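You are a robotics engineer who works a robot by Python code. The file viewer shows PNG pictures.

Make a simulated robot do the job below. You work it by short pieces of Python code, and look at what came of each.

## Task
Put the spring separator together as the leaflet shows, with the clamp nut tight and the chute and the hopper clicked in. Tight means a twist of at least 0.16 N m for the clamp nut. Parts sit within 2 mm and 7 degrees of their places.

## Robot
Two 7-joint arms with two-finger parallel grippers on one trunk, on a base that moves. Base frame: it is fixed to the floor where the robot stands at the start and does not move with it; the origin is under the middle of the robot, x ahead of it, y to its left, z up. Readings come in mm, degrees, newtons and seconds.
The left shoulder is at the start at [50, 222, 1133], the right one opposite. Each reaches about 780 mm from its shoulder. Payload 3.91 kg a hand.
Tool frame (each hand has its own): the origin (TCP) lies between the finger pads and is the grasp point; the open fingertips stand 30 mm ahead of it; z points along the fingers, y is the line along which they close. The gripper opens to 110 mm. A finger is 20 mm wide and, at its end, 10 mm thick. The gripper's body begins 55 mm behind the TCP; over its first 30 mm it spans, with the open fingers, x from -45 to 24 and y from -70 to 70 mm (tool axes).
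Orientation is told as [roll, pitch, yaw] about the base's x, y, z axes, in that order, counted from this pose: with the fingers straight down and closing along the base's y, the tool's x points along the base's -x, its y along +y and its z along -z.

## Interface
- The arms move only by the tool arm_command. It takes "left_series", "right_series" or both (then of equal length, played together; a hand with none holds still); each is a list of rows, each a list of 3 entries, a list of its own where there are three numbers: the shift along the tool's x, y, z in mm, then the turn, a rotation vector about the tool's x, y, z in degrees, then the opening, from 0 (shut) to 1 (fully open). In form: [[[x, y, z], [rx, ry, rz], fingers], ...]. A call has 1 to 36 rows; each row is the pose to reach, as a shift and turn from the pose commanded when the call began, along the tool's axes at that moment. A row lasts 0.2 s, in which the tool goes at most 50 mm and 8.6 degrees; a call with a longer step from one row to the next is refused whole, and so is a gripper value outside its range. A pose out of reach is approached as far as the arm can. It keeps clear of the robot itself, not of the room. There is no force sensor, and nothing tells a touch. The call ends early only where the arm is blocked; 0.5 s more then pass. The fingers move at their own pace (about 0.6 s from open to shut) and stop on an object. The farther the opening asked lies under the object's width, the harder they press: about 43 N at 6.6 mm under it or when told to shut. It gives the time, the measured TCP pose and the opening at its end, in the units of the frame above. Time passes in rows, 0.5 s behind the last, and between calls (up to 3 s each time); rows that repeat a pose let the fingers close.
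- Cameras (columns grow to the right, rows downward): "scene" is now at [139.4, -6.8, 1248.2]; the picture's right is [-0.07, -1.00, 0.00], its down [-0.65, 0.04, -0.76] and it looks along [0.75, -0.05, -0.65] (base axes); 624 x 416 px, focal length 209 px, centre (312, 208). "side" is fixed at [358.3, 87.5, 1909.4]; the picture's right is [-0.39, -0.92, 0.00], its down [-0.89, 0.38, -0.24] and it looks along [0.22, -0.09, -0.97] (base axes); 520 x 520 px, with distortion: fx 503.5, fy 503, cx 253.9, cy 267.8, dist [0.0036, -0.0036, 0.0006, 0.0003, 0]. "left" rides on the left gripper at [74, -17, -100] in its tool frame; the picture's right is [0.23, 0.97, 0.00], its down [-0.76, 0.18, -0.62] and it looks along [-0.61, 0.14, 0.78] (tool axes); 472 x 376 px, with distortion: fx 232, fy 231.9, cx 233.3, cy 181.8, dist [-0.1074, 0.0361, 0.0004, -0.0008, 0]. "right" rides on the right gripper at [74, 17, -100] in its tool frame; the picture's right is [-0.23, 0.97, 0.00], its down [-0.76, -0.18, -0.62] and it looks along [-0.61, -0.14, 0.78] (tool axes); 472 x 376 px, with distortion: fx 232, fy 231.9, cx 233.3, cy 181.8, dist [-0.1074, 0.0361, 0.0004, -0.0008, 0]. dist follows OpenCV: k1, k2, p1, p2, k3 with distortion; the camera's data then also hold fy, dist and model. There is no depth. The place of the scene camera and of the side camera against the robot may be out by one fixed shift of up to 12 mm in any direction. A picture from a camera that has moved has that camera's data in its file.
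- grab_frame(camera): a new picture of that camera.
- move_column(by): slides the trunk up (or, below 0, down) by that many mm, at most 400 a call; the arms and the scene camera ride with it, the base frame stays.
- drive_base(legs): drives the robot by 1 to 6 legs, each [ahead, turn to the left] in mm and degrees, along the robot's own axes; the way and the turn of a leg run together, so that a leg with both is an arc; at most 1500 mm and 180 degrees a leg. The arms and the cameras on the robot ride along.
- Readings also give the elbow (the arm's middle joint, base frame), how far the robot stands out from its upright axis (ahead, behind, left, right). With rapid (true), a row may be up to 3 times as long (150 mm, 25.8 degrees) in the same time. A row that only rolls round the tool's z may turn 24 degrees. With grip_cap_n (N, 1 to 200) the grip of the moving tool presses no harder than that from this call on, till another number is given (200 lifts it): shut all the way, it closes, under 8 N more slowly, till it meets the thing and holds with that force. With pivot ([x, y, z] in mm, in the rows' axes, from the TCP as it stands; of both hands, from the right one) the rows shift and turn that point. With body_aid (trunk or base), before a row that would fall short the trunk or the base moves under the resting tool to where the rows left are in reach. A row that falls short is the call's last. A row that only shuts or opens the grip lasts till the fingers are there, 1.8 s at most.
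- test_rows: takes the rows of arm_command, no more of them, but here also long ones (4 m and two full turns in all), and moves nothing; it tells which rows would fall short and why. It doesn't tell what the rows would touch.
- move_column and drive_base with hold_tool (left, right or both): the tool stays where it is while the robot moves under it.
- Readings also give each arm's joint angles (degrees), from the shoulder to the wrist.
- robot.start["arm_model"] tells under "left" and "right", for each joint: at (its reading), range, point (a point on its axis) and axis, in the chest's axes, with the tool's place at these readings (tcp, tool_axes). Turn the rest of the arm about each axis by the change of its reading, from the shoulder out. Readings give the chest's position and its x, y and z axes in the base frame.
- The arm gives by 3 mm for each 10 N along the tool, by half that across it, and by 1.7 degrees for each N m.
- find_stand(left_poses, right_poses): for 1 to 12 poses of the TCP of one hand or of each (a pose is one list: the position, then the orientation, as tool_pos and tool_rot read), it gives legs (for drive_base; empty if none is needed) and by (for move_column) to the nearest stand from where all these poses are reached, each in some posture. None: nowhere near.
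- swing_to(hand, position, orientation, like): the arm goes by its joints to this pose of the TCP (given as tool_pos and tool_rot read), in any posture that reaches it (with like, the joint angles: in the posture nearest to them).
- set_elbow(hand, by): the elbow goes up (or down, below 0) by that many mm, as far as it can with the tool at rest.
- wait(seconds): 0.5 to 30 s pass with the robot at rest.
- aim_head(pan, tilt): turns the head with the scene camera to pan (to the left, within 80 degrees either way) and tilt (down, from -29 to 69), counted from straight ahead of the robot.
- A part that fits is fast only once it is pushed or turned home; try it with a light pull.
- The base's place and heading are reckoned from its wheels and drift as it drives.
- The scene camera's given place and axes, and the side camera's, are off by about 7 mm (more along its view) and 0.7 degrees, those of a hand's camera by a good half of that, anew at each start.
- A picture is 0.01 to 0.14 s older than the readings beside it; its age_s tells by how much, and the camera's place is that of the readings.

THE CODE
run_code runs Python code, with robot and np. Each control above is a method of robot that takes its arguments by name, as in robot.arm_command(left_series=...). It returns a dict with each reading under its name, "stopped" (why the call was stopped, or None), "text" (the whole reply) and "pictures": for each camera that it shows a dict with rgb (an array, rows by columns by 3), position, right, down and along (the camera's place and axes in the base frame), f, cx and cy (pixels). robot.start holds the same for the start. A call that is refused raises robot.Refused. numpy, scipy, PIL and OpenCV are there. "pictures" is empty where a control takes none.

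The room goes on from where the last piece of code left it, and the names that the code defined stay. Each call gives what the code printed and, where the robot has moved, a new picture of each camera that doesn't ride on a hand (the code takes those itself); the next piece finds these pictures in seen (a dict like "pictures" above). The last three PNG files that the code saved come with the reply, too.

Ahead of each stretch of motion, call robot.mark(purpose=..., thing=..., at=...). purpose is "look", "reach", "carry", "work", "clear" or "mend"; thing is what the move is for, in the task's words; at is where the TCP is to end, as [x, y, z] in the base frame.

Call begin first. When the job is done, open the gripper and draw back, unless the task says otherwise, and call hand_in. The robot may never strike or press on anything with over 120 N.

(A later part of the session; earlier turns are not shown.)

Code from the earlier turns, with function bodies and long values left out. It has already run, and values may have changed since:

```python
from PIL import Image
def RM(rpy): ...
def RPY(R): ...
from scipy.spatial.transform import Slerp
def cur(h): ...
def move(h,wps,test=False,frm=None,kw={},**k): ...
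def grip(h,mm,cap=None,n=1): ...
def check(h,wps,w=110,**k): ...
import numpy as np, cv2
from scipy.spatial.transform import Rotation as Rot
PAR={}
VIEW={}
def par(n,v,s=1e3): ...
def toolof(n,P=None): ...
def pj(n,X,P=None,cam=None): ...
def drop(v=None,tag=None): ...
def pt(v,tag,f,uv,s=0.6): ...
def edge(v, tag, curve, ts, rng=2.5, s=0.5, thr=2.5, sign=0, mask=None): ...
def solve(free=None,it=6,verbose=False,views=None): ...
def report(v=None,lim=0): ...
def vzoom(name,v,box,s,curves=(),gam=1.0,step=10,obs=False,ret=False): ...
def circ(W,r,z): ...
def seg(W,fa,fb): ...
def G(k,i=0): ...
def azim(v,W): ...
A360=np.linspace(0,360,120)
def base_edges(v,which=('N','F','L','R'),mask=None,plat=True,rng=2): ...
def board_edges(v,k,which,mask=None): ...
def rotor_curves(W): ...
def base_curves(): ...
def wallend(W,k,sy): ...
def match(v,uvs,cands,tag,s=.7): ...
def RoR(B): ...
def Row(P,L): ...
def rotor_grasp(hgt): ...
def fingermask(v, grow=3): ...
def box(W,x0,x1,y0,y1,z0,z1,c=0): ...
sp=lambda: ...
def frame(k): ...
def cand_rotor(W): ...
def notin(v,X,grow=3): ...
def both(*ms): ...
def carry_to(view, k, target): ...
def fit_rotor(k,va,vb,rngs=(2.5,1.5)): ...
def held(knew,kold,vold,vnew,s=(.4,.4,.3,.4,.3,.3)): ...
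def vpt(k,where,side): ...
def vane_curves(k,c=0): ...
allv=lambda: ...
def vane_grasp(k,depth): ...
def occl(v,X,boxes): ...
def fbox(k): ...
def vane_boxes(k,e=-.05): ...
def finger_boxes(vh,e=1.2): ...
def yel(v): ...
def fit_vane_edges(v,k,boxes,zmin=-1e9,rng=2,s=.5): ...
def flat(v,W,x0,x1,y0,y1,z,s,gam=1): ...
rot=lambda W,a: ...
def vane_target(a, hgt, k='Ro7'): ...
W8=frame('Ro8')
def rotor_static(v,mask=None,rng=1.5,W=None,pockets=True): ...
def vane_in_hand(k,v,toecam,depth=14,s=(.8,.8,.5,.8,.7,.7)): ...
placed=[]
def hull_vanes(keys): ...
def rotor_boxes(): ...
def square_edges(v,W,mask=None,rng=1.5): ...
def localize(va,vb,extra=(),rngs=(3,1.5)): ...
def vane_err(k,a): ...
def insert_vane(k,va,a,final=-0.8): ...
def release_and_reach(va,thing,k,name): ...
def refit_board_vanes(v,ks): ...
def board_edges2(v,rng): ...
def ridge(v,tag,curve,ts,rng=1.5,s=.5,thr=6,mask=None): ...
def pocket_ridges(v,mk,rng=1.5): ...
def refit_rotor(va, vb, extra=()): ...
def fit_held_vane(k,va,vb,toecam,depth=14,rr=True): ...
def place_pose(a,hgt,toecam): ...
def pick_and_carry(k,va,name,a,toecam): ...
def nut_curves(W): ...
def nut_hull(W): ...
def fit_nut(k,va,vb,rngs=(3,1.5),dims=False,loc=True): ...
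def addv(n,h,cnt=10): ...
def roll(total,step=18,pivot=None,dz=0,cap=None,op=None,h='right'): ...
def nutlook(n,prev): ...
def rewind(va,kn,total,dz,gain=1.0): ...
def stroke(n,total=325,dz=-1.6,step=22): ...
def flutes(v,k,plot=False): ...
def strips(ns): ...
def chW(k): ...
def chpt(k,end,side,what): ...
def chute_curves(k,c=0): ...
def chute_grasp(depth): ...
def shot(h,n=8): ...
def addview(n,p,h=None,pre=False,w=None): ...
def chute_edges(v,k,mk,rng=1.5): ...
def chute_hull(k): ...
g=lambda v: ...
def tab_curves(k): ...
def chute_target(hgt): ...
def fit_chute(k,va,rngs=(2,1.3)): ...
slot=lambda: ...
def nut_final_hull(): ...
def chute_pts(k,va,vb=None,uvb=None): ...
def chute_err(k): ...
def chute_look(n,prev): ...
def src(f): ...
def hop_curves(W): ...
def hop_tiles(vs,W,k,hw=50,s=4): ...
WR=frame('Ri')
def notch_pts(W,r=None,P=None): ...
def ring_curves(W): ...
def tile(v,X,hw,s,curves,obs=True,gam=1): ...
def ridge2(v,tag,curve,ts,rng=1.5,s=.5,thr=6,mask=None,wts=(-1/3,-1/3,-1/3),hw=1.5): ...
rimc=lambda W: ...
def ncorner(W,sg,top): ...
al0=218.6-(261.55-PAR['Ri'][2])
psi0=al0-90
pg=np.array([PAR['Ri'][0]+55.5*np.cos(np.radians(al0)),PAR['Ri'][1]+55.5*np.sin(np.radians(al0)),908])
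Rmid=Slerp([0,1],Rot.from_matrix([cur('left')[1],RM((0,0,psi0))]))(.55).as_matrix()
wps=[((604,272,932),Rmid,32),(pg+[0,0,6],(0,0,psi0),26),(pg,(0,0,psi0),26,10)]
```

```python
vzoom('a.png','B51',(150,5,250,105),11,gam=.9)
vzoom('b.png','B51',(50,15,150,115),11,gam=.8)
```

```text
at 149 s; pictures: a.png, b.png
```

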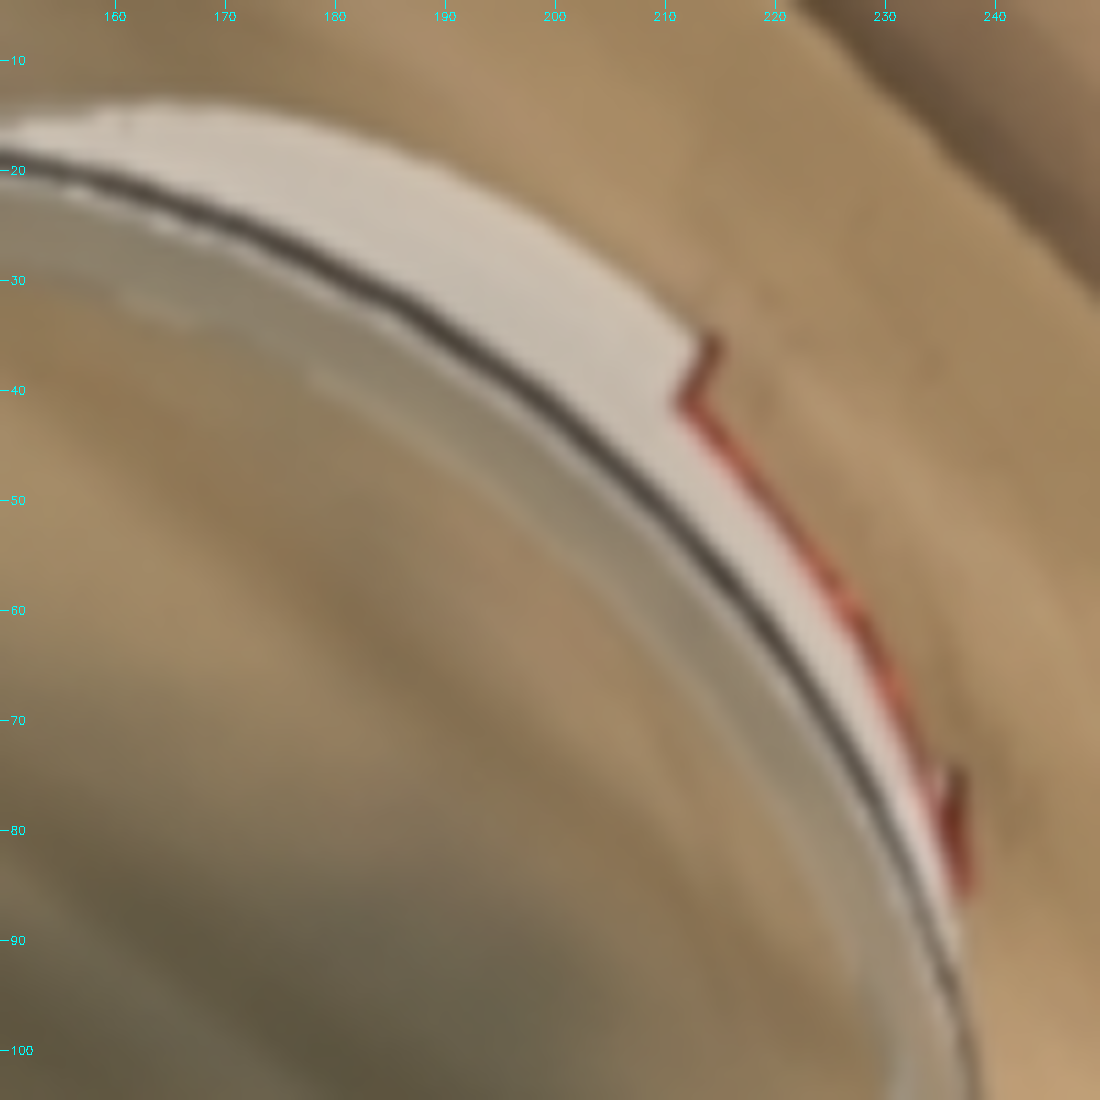

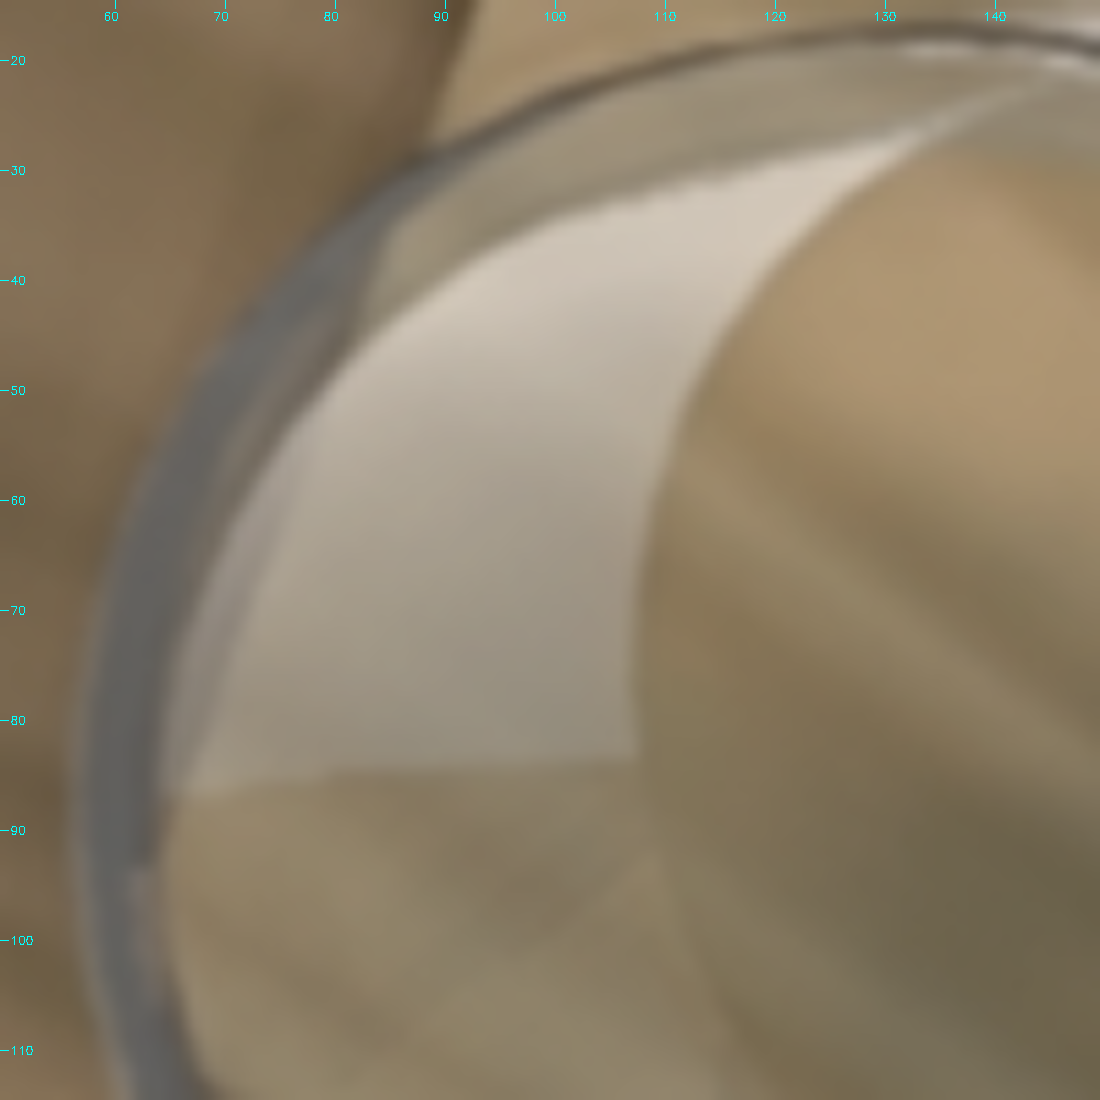

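```python
par('Rib',[57.3,2.,57.5],[2,2,2])
band=lambda W:circ(W,G('Rib',0),lambda P:-P['Rib'][1])
def ncorner(W,sg,top):
    def f(P):
        d=P['Rid'];r=P['Rib'][2];return W(P,[[np.sqrt(r*r-d[3]**2),sg*d[3],-d[2]+(d[4] if top else 0)]])
    return f
for v,sg,top,uv in [('L2',1,1,(393,17)),('L2',-1,1,(399.5,37)),('L2',1,0,(381,16)),('L2',-1,0,(388,35)),('C0',-1,0,(191,230)),('C0',1,0,(198,234)),('C1',1,0,(163,310))]:
    drop(v,f'nc{sg}{top}'); pt(v,f'nc{sg}{top}',ncorner(WR,sg,top),uv,1.2)
for sg,top,uv in [(1,0,(214.3,35.3)),(1,1,(211.7,41.0)),(-1,0,(236.3,74.5)),(-1,1,(237,85.3))]:
    print(sg,top,pj('B51',ncorner(WR,sg,top)(PAR)).round(1),uv); pt('B51',f'nc{sg}{top}',ncorner(WR,sg,top),uv,.6)
a=azim('B51',WR);print(a)
# azimuth -> pixel table
for t in range(0,360,20): print(t,pj('B51',circ(WR,52,0)(PAR,np.array([t*1.]))).round(),pj('B51',circ(WR,52,-58.6)(PAR,np.array([t*1.]))).round())
```

```text
1 0 [[214.3  36.1]] (214.3, 35.3)
1 1 [[211.5  41.2]] (211.7, 41.0)
-1 0 [[235.5  74.1]] (236.3, 74.5)
-1 1 [[236.   84.2]] (237, 85.3)
19.329371743585295
0 [[218.  78.]] [[222.  58.]]
20 [[196.  52.]] [[206.  38.]]
40 [[164.  34.]] [[183.  25.]]
60 [[129.  28.]] [[158.  21.]]
80 [[98. 36.]] [[135.  27.]]
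100 [[76. 56.]] [[118.  41.]]
120 [[66. 82.]] [[108.  61.]]
140 [[ 68. 110.]] [[107.  83.]]
160 [[ 79. 135.]] [[113. 104.]]
180 [[ 96. 156.]] [[125. 121.]]
200 [[117. 171.]] [[141. 135.]]
220 [[140. 181.]] [[159. 143.]]
240 [[164. 184.]] [[178. 145.]]
260 [[186. 181.]] [[195. 142.]]
280 [[206. 171.]] [[211. 134.]]
300 [[221. 155.]] [[223. 120.]]
320 [[229. 133.]] [[230. 102.]]
340 [[229. 106.]] [[230.  80.]]
at 149 s; pictures: none, as the robot has not moved
```

```python
def ring_fit_edges(v,W,rng=1.5,mask=None,feet=True):
    mk=fingermask(v) if mask is None else both(fingermask(v),mask)
    ridge2(v,'rim',band(W),np.r_[np.linspace(-35,-20,4),np.linspace(-10,70,20)],rng=rng,mask=mk,s=.4)
    edge(v,'rimI',circ(W,G('Rid',1),0),np.r_[np.linspace(66,118,14),np.linspace(280,312,8)],rng=rng,mask=mk,s=.4)
    edge(v,'rimO',circ(W,G('Rid',0),0),np.linspace(140,290,34),rng=rng,mask=mk,s=.7)
    if feet:
        edge(v,'foot',circ(W,G('Rid',0),lambda P:-P['Rid'][2]),np.linspace(20,55,12),rng=rng,mask=mk,s=.4)
        edge(v,'footI',circ(W,G('Rid',1),lambda P:-P['Rid'][2]),np.r_[np.linspace(84,135,14),np.linspace(287,315,8)],rng=rng,mask=mk,s=.4)
for v in['C1','C0','S0','L2']:
    a=azim(v,WR); ts=np.linspace(0,360,60,endpoint=False)
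    if v=='L2': ts=a+np.r_[np.linspace(-20,70,14),np.linspace(90,230,20)]
    ridge2(v,'rim',band(WR),ts,rng=1.5,s=.6 if v!='S0' else .9)
for rng in(2,1.5,1.2):
    ring_fit_edges('B51',WR,rng); board_edges('B51','KL','NFLR',mask=both(fingermask('B51'),notin('B51',[np.vstack([circ(WR,58,0)(PAR,A360),circ(WR,58,-59)(PAR,A360)])])))
    solve(free=['Ri','Rid','Rib','v_B51','v_L2','KL'],it=4); print(PAR['Ri'].round(2),PAR['Rid'].round(2),PAR['Rib'].round(2),PAR['v_B51'].round(2),PAR['KL'].round(1))
report('B51')
vzoom('a.png','B51',(40,0,340,220),5,curves=ring_curves(WR),obs=True)
vzoom('b.png','B51',(220,120,360,240),9)
```

```text
[615.83 253.89 142.51 867.9   -0.23  -0.11] [56.25 52.25 61.02 16.28 29.91] [56.5   3.14 57.05] [ 0.2  -0.81 -0.28 -0.04  0.02  0.02] [637.7 321.8 -17.6 808.1  73.5 144. ]
[615.82 253.81 142.52 867.92  -0.24  -0.16] [56.21 52.21 60.94 16.26 30.06] [56.42  3.07 57.01] [ 0.3  -0.92 -0.36 -0.05  0.01  0.01] [637.6 321.8 -17.6 808.2  73.6 144. ]
[615.77 253.86 142.51 867.85  -0.24  -0.17] [56.25 52.24 60.98 16.27 30.05] [56.44  3.02 57.03] [ 0.23 -0.85 -0.35 -0.05  0.02  0.01] [637.7 321.8 -17.6 808.2  73.4 144. ]
B51 nc10 2 [0.1 0.3]
B51 nc11 2 [-0.1 -0.1]
B51 nc-10 2 [-0.1 -0. ]
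B51 nc-11 2 [-0. -0.]
B51 rim 24 mean -0.04 rms 0.10
B51 rimI 16 mean 0.02 rms 0.45
B51 rimO 20 mean 0.19 rms 0.27
B51 foot 12 mean 0.01 rms 0.08
B51 footI 20 mean 0.04 rms 0.21
B51 eKLF 7 mean -0.00 rms 0.09
B51 eKLL 20 mean 0.03 rms 0.07
B51 eKLR 3 mean 0.01 rms 0.02
at 149 s; pictures: a.png, b.png
```

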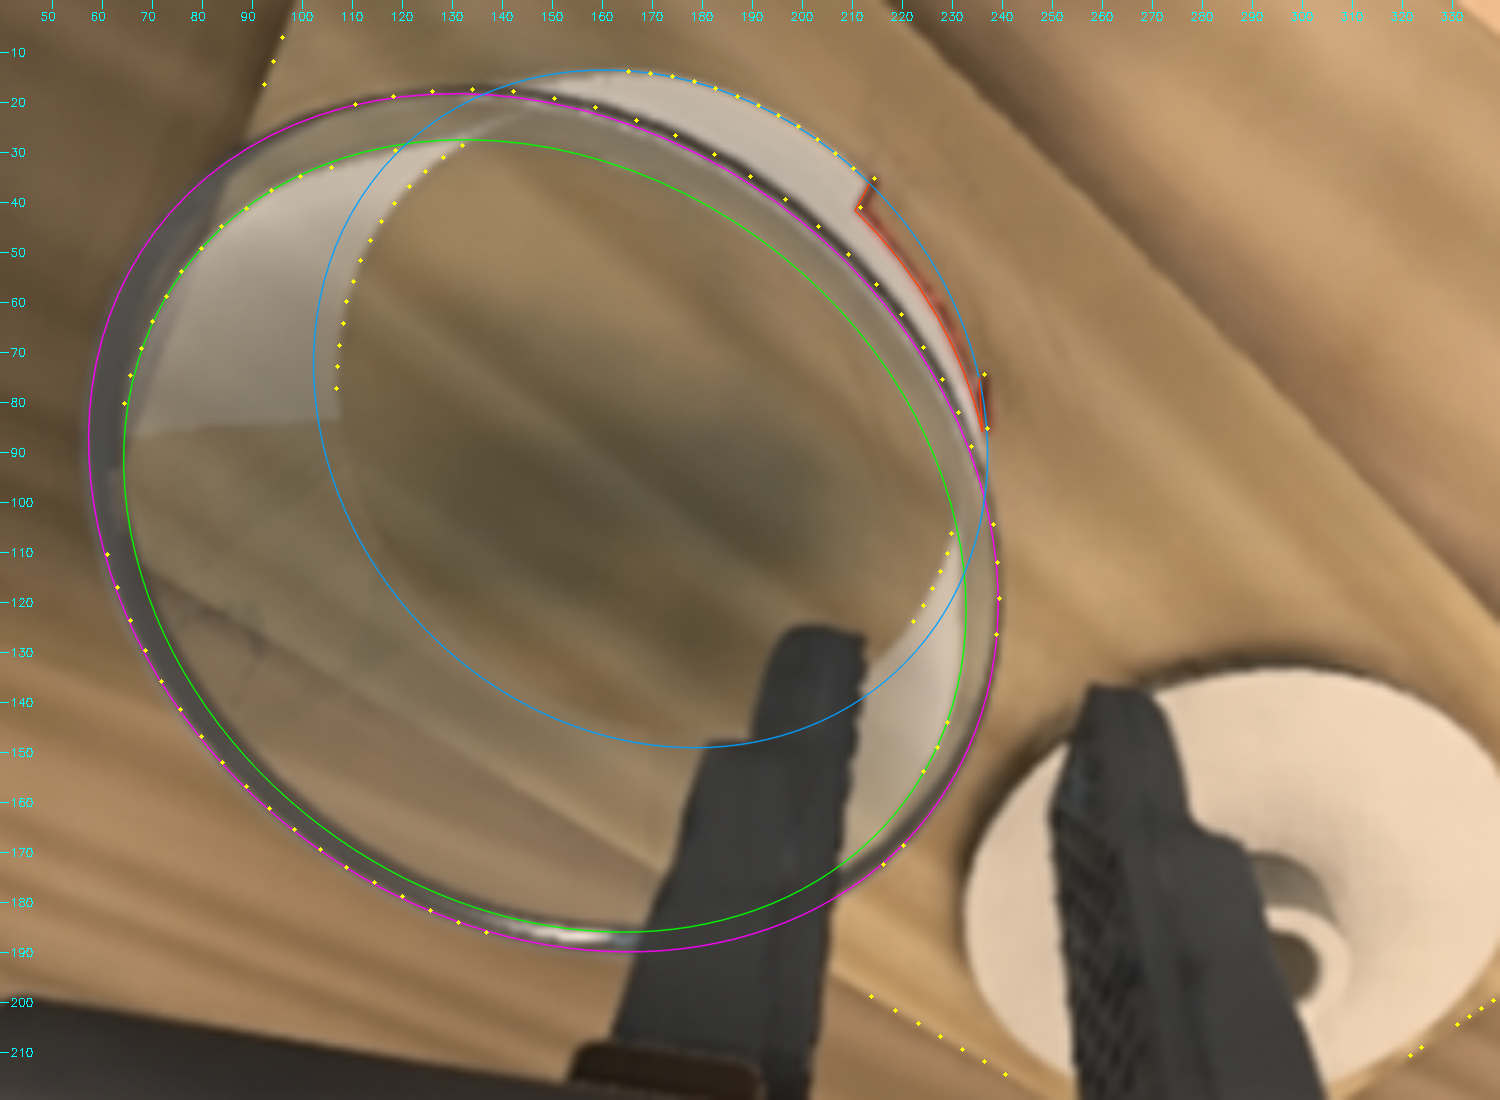

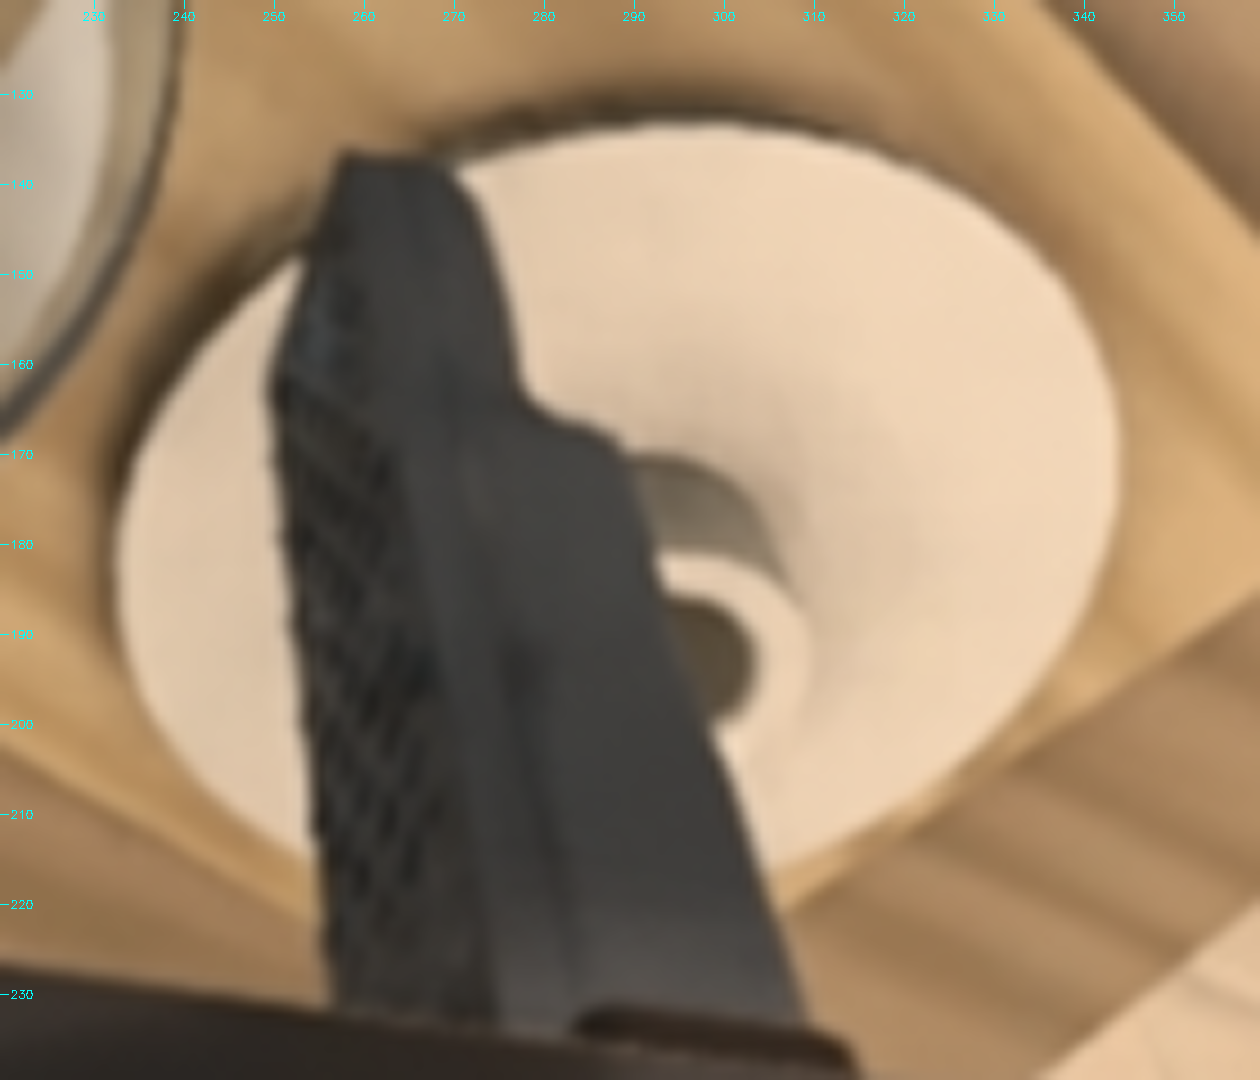

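```python
t,R=toolof('B51');print(t.round(1),RPY(R).round(2))
al0=218.6-(261.55-PAR['Ri'][2]); psi0=al0-90
pg=np.array([PAR['Ri'][0]+53.8*np.cos(np.radians(al0)),PAR['Ri'][1]+53.8*np.sin(np.radians(al0)),876])
print(pg,psi0)
robot.mark(purpose='reach',thing='ring',at=[float(x) for x in pg.round(1)])
r=move('left',[(pg+[0,0,22],(0,0,psi0),22,12),(pg,(0,0,psi0),16,12)],frm=(t,R))
grip('left',0,35)
addview('B52',shot('left',12))
par('Ri52',PAR['Ri'].copy(),[2,2,3,.5,1,1]); W52=frame('Ri52')
vzoom('a.png','B52',(0,0,300,220),5,curves=ring_curves(W52))
```

```text
[606.6 306.3 907. ] [-0.04 -0.18  9.51]
[606.83369535 306.91357482 876.        ] 9.561607900217979
left rows 4 stopped None t 150.9 [608.1, 307.7, 875.4] [0.1, 0.1, 9.5] w 15.9 err [ 1.3  0.8 -0.6] q [76.4, 68.2, -86.8, 111.6, -98.2, 83.3, -126.8]
left grip None [608.1, 307.6, 875.5] [0.0, 0.1, 9.5] w 3.1
at 152 s; pictures: scene, side, a.png
```

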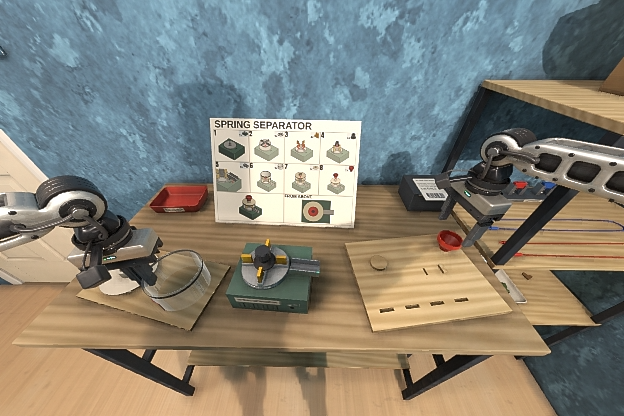

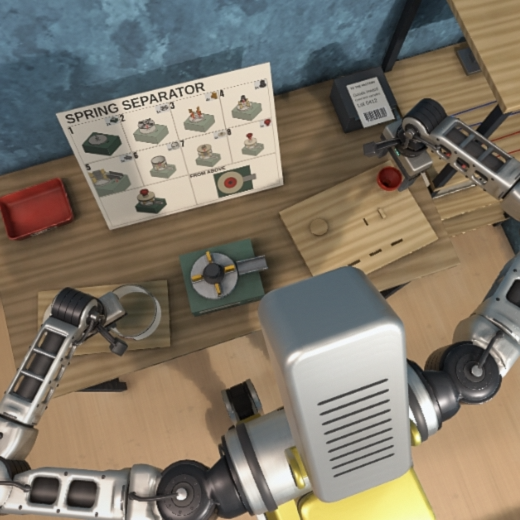

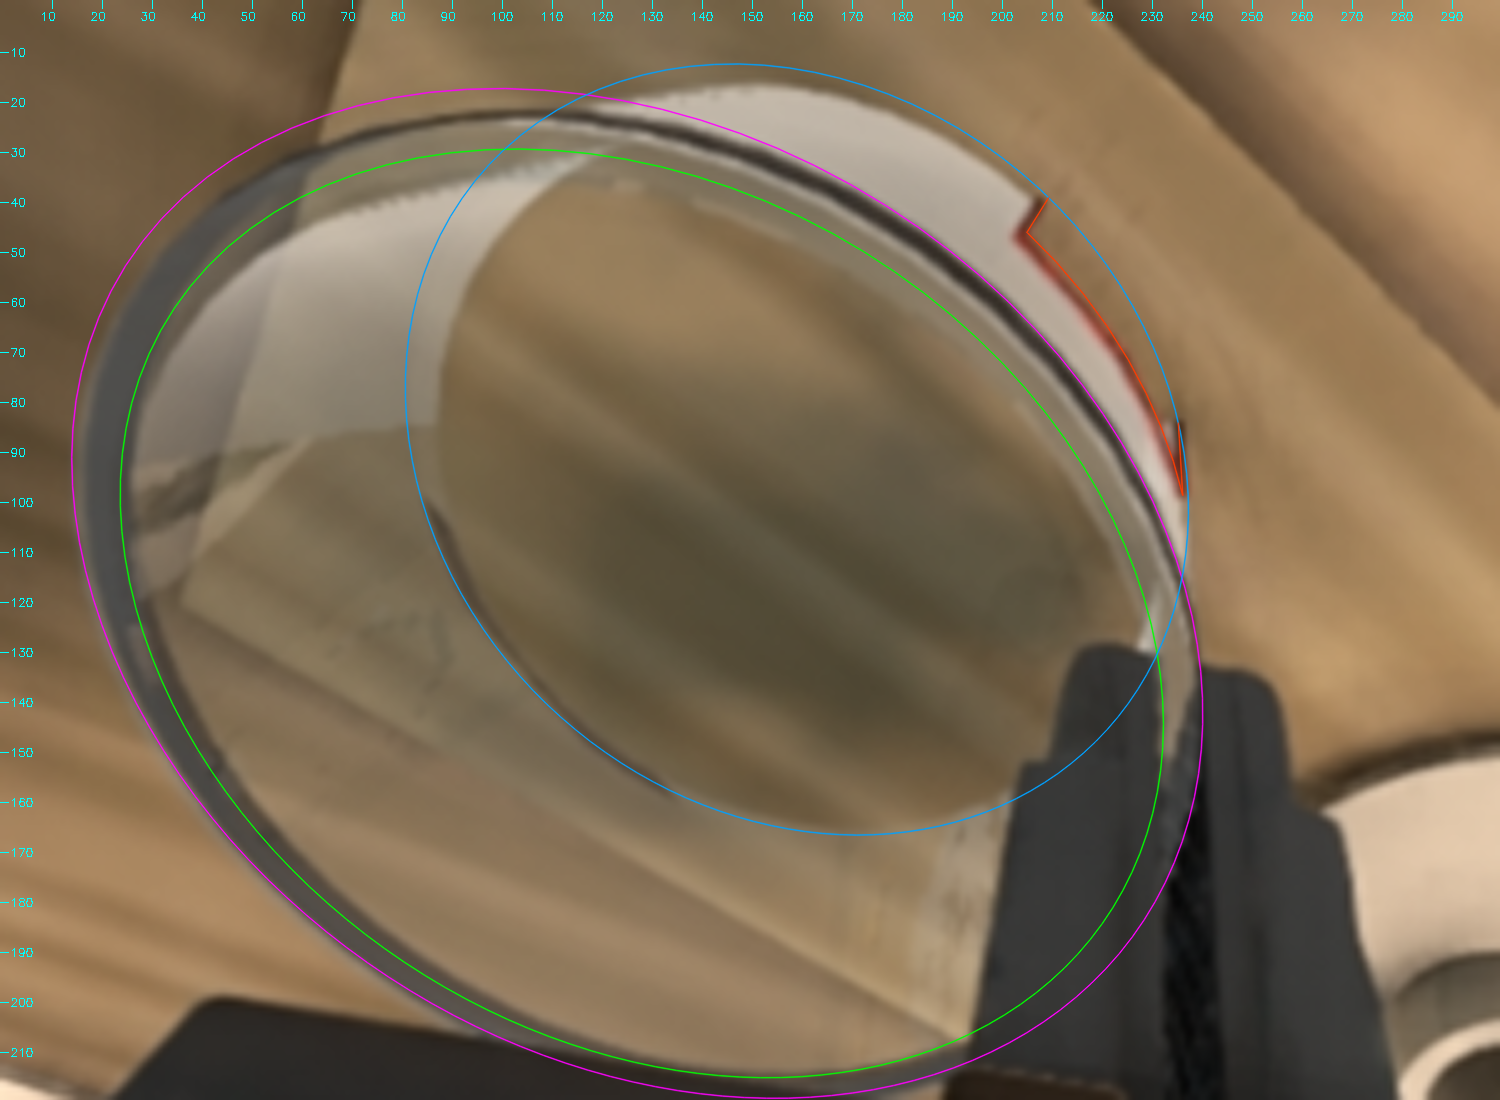

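```python
def ring_notch(v,W,rng=1.5,mask=None):
    # red line of the notch: two uprights and the top arc
    red=(1,-.5,-.5)
    def up(sg):
        return lambda P,t:W(P,np.c_[np.full(len(t),np.sqrt(P['Rib'][2]**2-P['Rid'][3]**2)),np.full(len(t),sg*P['Rid'][3]),-P['Rid'][2]+P['Rid'][4]*t])
    ridge2(v,'nU+',up(1),np.linspace(.15,.75,6),rng=rng,wts=red,thr=3,mask=mask,s=.4)
    ridge2(v,'nU-',up(-1),np.linspace(.1,.5,5),rng=rng,wts=red,thr=3,mask=mask,s=.6)
for sg,top,uv in [(1,0,(207.6,39.2)),(1,1,(203.3,47.0)),(-1,0,(234.6,84))]:
    pt('B52',f'nc{sg}{top}',ncorner(W52,sg,top),uv,.7)
for rng in(5,3,1.5,1.2):
    ring_fit_edges('B52',W52,rng)
    if rng<2: ring_notch('B52',W52)
    solve(free=['Ri52'],it=4); print(PAR['Ri52'].round(2))
board_edges('B52','KL','NFLR',mask=both(fingermask('B52'),notin('B52',[np.vstack([circ(W52,58,0)(PAR,A360),circ(W52,58,-61)(PAR,A360)])])))
solve(free=['Ri52','Ri','Rid','Rib','v_B51','v_B52','v_L2','KL'],it=4); print(PAR['Ri52'].round(2),PAR['Ri'].round(2),PAR['Rid'].round(2),PAR['Rib'].round(2),PAR['v_B52'].round(2))
report('B52')
vzoom('a.png','B52',(0,0,300,220),5,curves=ring_curves(W52),obs=True)
y0=PAR['Ri52'][2];y1=261.55;cx,cy=618.0,62.0
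def rp(x,y,s,z): return carry_to('B52','Ri52',[x,y,y0+(y1-y0)*s,z])
x0_,y0_,z0_=PAR['Ri52'][[0,1,3]]
wps=[(*rp(x0_,y0_,0.0,z0_+18),0,15),(*rp(616,245,.2,935),0),(*rp(617,205,.45,985),0),(*rp(618,140,.7,996),0),(*rp(cx,cy+12,.95,995),0),(*rp(cx,cy,1,991),0,12)]
check('left',wps); move('left',wps,test=True,frm=toolof('B52'))
```

```text
[617.67 254.28 144.33 867.59  -0.15  -0.25]
[617.78 254.42 144.41 867.8   -0.25  -0.14]
[617.78 254.4  144.09 867.8   -0.23  -0.15]
[617.77 254.4  144.09 867.78  -0.22  -0.14]
[617.53 254.19 144.14 867.75  -0.23  -0.08] [615.75 253.82 142.51 867.92  -0.23  -0.13] [56.19 52.24 60.96 16.21 30.05] [56.44  2.98 56.98] [-0.24 -0.22 -0.08 -0.02 -0.    0.  ]
B52 nc10 2 [0.6 0.8]
B52 nc11 2 [0.3 0.2]
B52 nc-10 2 [0.7 0. ]
B52 rim 21 mean -0.02 rms 0.22
B52 rimI 12 mean -0.06 rms 0.38
B52 rimO 8 mean 0.55 rms 0.56
B52 foot 12 mean -0.02 rms 0.07
B52 footI 15 mean 0.00 rms 0.24
B52 nU+ 6 mean 0.10 rms 0.15
B52 eKLL 20 mean -0.17 rms 0.54
[608. 307. 883.] [0. 0. 9.] zmin 853.0 leaf 214.0 [  77.   69.  -86.  112.  -97.   84. -127.] [ 388.  490. 1105.]
[605. 304. 900.] [ 0.  0. 12.] zmin 870.0 leaf 223.0 [  79.   69.  -85.  114.  -96.   87. -124.] [ 387.  491. 1110.]
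[599. 300. 913.] [ 0.  0. 19.] zmin 883.0 leaf 228.0 [  80.   69.  -84.  115.  -95.   89. -115.] [ 385.  492. 1113.]
[593. 294. 928.] [ 0.  0. 26.] zmin 898.0 leaf 237.0 [  82.   70.  -83.  118.  -93.   91. -106.] [ 384.  493. 1117.]
[587. 286. 942.] [ 0.  0. 34.] zmin 912.0 leaf 244.0 [ 83.  69. -82. 119. -91.  93. -97.] [ 386.  492. 1120.]
[582. 273. 956.] [ 0.  0. 41.] zmin 926.0 leaf 252.0 [ 85.  68. -81. 121. -89.  95. -86.] [ 392.  489. 1124.]
[577. 258. 969.] [ 0.  0. 48.] zmin 939.0 leaf 260.0 [ 86.  66. -80. 122. -88.  96. -76.] [ 402.  485. 1127.]
[573. 243. 981.] [ 0.  0. 56.] zmin 951.0 leaf 268.0 [ 88.  64. -80. 123. -86.  98. -65.] [ 413.  479. 1131.]
[570. 226. 990.] [ 0.  0. 63.] zmin 960.0 leaf 275.0 [ 89.  61. -79. 124. -84.  99. -54.] [ 425.  471. 1135.]
[568. 204. 996.] [ 0.  0. 70.] zmin 966.0 leaf 280.0 [ 90.  57. -79. 124. -83.  99. -42.] [ 442.  459. 1138.]
[567. 181. 999.] [ 0.  0. 78.] zmin 968.0 leaf 284.0 [ 91.  53. -80. 124. -83.  99. -30.] [ 460.  445. 1140.]
[ 565.  158. 1001.] [ 0.  0. 85.] zmin 971.0 leaf 287.0 [ 92.  48. -80. 123. -82.  99. -19.] [ 477.  429. 1144.]
[ 565.  135. 1003.] [ 0.  0. 92.] zmin 973.0 leaf 284.0 [ 93.  44. -80. 122. -82.  99.  -8.] [ 493.  411. 1147.]
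[ 567.  112. 1003.] [  0.   0. 100.] zmin 973.0 leaf 279.0 [ 93.  39. -81. 120. -82.  98.   2.] [ 507.  392. 1150.]
[ 569.   89. 1003.] [  0.   0. 107.] zmin 973.0 leaf 275.0 [ 94.  34. -82. 118. -82.  97.  11.] [ 520.  371. 1153.]
[ 571.   66. 1003.] [  0.   0. 115.] zmin 973.0 leaf 272.0 [ 94.  30. -83. 115. -82.  97.  21.] [ 531.  350. 1155.]
[ 572.   47. 1002.] [  0.   0. 121.] zmin 972.0 leaf 264.0 [ 95.  26. -83. 112. -83.  96.  29.] [ 539.  333. 1157.]
[ 575.   33. 1000.] [  0.   0. 125.] zmin 970.0 leaf 256.0 [ 95.  23. -84. 110. -83.  96.  33.] [ 544.  319. 1157.]
[575.  29. 999.] [  0.   0. 127.] zmin 969.0 leaf 254.0 [ 95.  22. -84. 110. -83.  96.  35.] [ 545.  315. 1157.]
19 rows: every row is in reach
at 152 s; pictures: scene, side, a.png
```

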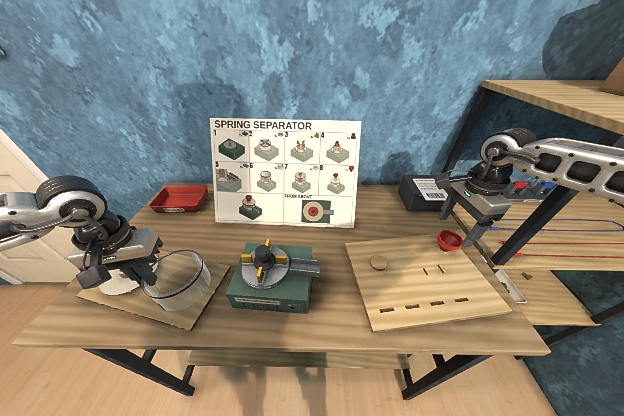

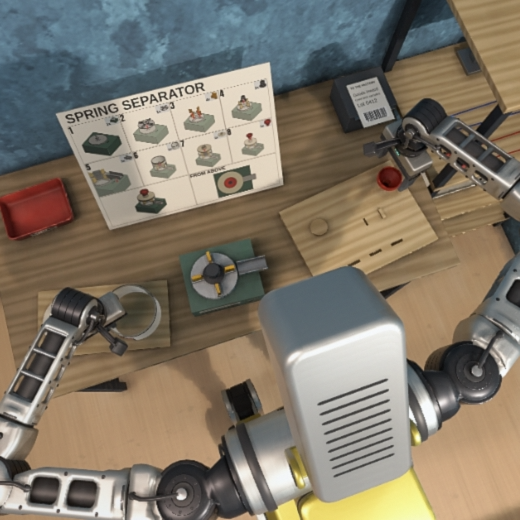

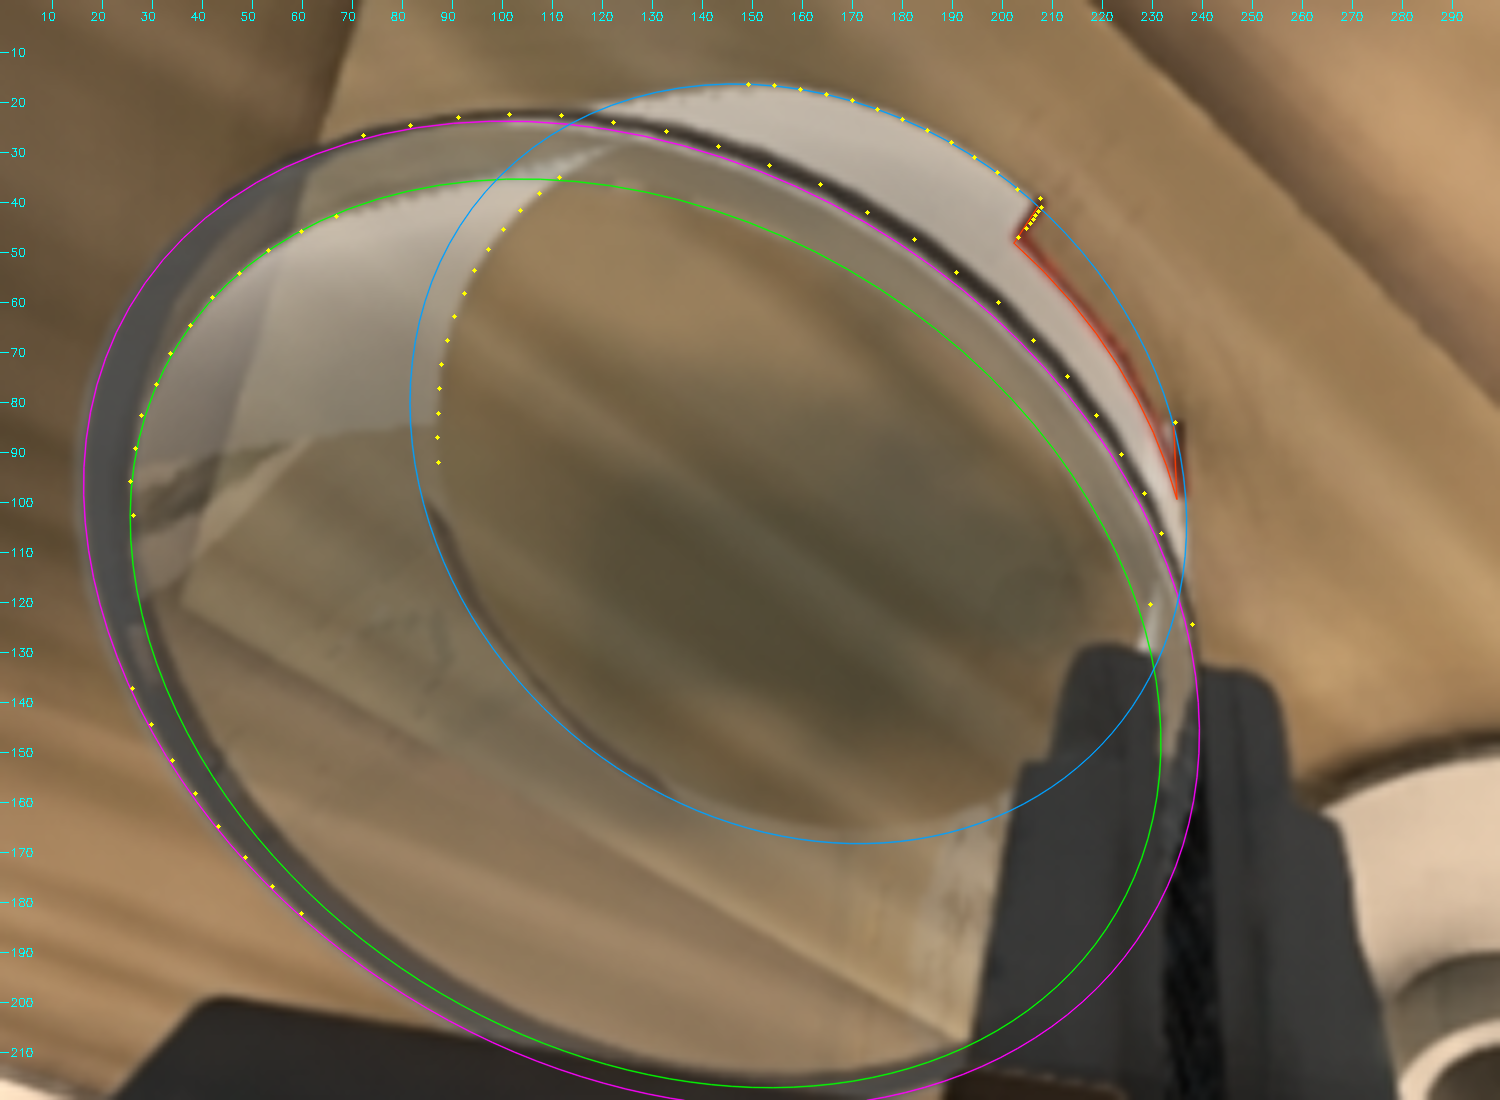

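```python
wps=[(*rp(x0_,y0_,0.0,z0_+18),0,15),(*rp(616,245,.2,935),0),(*rp(617,205,.45,985),0),(*rp(618,140,.72,996),0),(*rp(cx,cy+2,1,994),0),(*rp(cx,cy,1,972),0,12)]
robot.mark(purpose='carry',thing='ring',at=[float(x) for x in rp(cx,cy,1,921)[0].round(1)])
r=move('left',wps,frm=toolof('B52'))
addview('B53',shot('left',12)); addview('C53',shot('scene',8))
held('Ri53','Ri52','B52','B53'); W53=frame('Ri53'); print(PAR['Ri53'].round(2))
Image.fromarray(cv2.resize(VIEW['B53']['rgb'],None,fx=3,fy=3,interpolation=cv2.INTER_CUBIC)).save('a.png')
vzoom('b.png','B53',(0,0,300,220),5,curves=ring_curves(W53)+base_curves()+chute_curves('Ch49'))
```

```text
left rows 20 stopped None t 156.0 [572.9, 30.2, 981.7] [0.4, 0.5, 126.5] w 3.3 err [-2.5  0.9  2. ] q [93.3, 22.8, -85.8, 110.8, -85.1, 93.5, 34.7]
[615.98  62.86 -98.83 973.72  -0.33  -0.04]
at 156 s; pictures: scene, side, a.png, b.png
```

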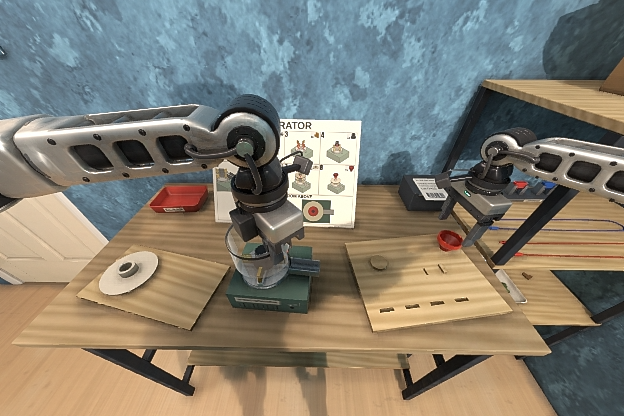

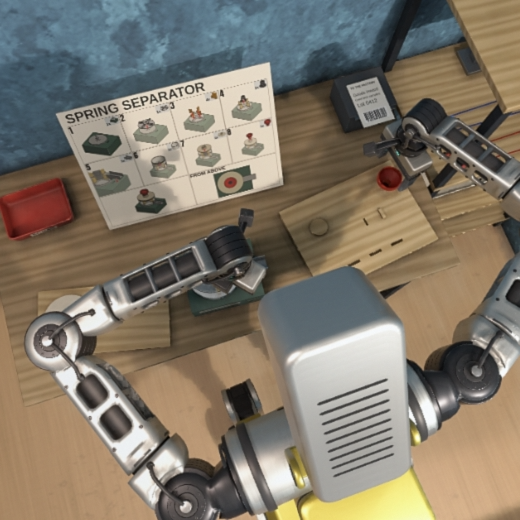

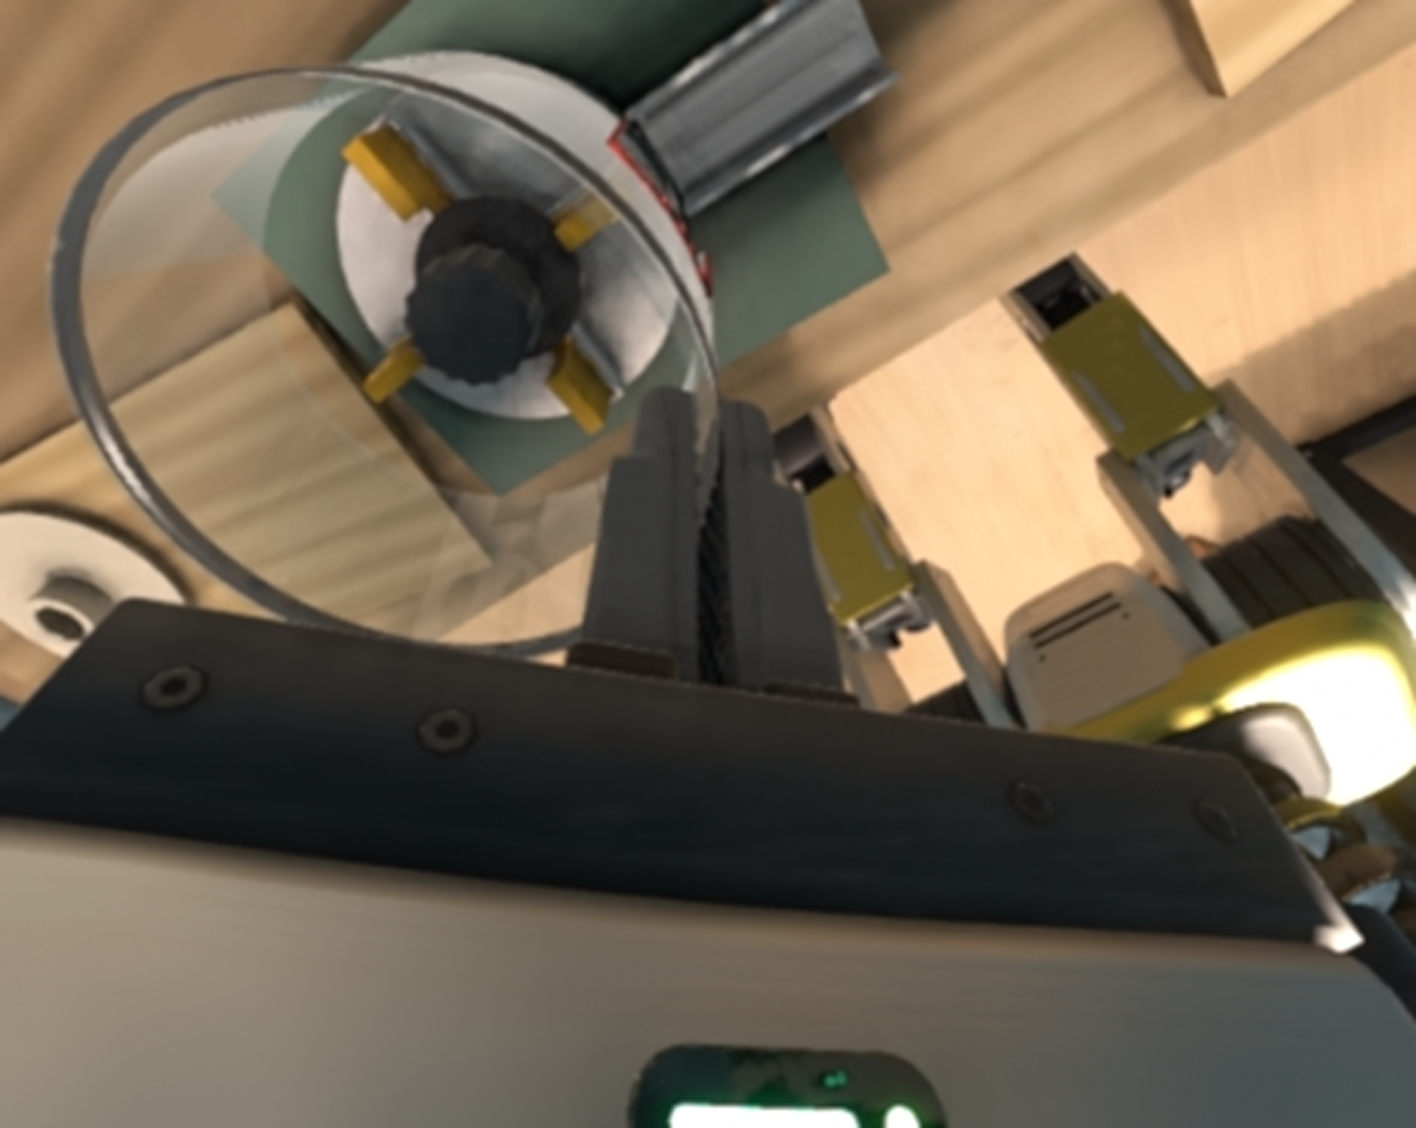

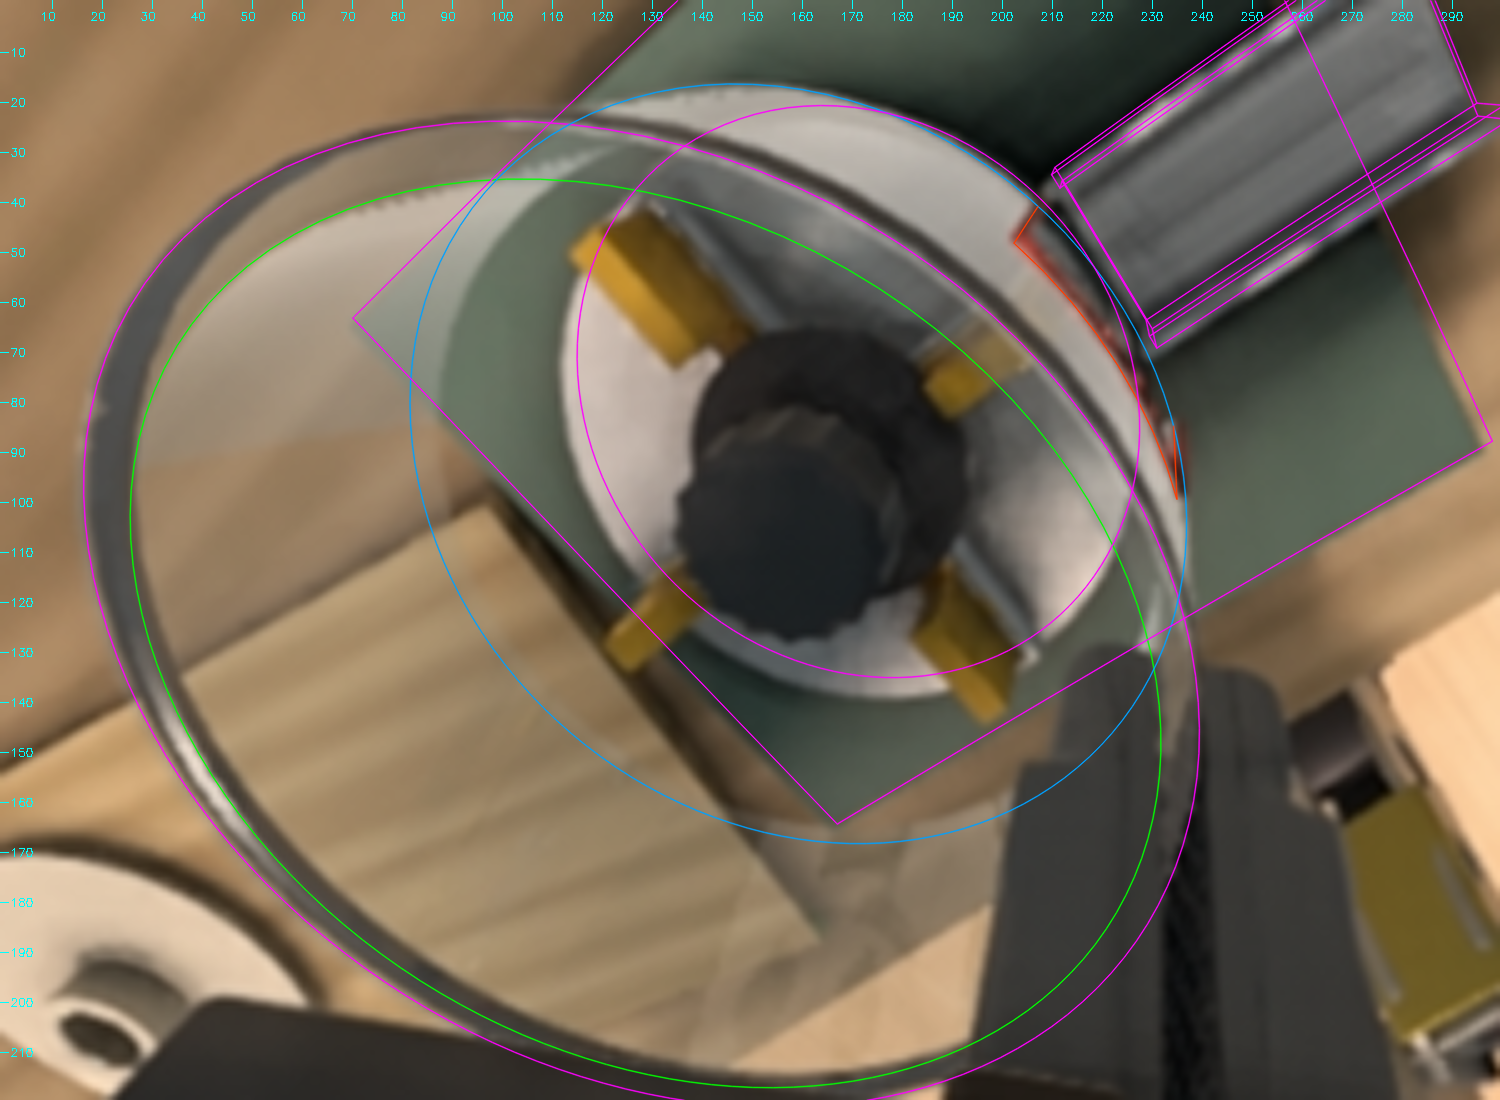

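```python
def ring_rim_mask(v,W,grow=3):
    # False on the ring's dark rim, foot line and bright near wall (these confuse the edges behind)
    m=np.zeros(VIEW[v]['rgb'].shape[:2],np.uint8)
    a=pj(v,circ(W,57,-4)(PAR,A360));b=pj(v,circ(W,57,0)(PAR,A360));c=pj(v,circ(W,52,0)(PAR,A360));d=pj(v,circ(W,52.2,-61)(PAR,A360));e=pj(v,circ(W,56.2,-61)(PAR,A360))
    for i in range(len(a)-1):
        cv2.fillConvexPoly(m,cv2.convexHull(np.array([a[i],a[i+1],b[i],b[i+1],c[i],c[i+1]]).astype(np.int32)),1)
        cv2.fillConvexPoly(m,cv2.convexHull(np.array([d[i],d[i+1],e[i],e[i+1]]).astype(np.int32)),1)
    m=cv2.dilate(m,np.ones((2*grow+1,2*grow+1),np.uint8))
    return lambda a:m[np.clip(a[:,1].astype(int),0,m.shape[0]-1),np.clip(a[:,0].astype(int),0,m.shape[1]-1)]==0
def ring_look(v,k,rngs=(3,1.5,1.2)):
    W=frame(k)
    for rng in rngs:
        mk=both(fingermask(v),ring_rim_mask(v,W,2))
        mk=both(mk,notin(v,hull_vanes(placed)+nut_final_hull()+chute_hull('Ch49'),2))
        a=azim(v,W8)
        edge(v,'eDisc',circ(W8,G('Rd',0),0),a+180+np.linspace(-115,115,80),rng=rng,mask=mk)
        base_edges(v,'NFLR',plat=False,mask=both(mk,notin(v,[circ(W8,52,8)(PAR,A360)])),rng=rng)
        ring_fit_edges(v,W,min(rng,1.5)); ring_notch(v,W,1.2)
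        solve(it=3,free=['v_'+v,k])
    print('view corr',PAR['v_'+v].round(2)); print(k,PAR[k].round(2)); report(v)
    foot=W(PAR,[[0,0,-PAR['Rid'][2]]])[0]; print('foot centre',foot.round(2),'rel base',(foot-[PAR['B'][0],PAR['B'][1],PAR['B'][3]]).round(2))
    t,R=toolof(v);B=PAR[k];print('in hand',((np.array([B[0],B[1],B[3]])-t)@R).round(2),'tool',t.round(1),RPY(R).round(2))
    vzoom('a.png',v,(0,0,340,230),5,curves=ring_curves(W)+base_curves()[:1]+chute_curves('Ch49',3),obs=True)
print(type(nut_final_hull()), np.shape(nut_final_hull()))
t,R=toolof('B52');B=PAR['Ri52'];print('in hand before',((np.array([B[0],B[1],B[3]])-t)@R).round(2))
ring_look('B53','Ri53')
```

```text
<class 'list'> (2, 240, 3)
in hand before [ -0.58 -53.73   7.52]
view corr [ 0.5  -1.59 -0.52 -0.08 -0.02  0.04]
Ri53 [616.4   61.25 -98.6  972.93  -0.44  -0.05]
B53 eDisc 44 mean -0.14 rms 0.18
B53 eBN 17 mean -0.03 rms 0.18
B53 eBF 7 mean 0.02 rms 0.23
B53 eBL 15 mean -0.03 rms 0.13
B53 eBR 10 mean 0.09 rms 0.32
B53 rim 21 mean -0.01 rms 0.26
B53 rimI 10 mean 0.05 rms 0.47
B53 rimO 7 mean 0.13 rms 0.19
B53 foot 12 mean -0.10 rms 0.23
B53 footI 14 mean 0.03 rms 0.29
B53 nU+ 6 mean -0.04 rms 0.12
B53 nU- 5 mean -0.10 rms 0.41
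foot centre [616.45  60.78 911.97] rel base [-1.54 -0.94 51.75]
in hand [ -0.59 -53.66   7.76] tool [573.6  28.9 981.1] [  0.43   0.48 126.54]
at 156 s; pictures: a.png
```

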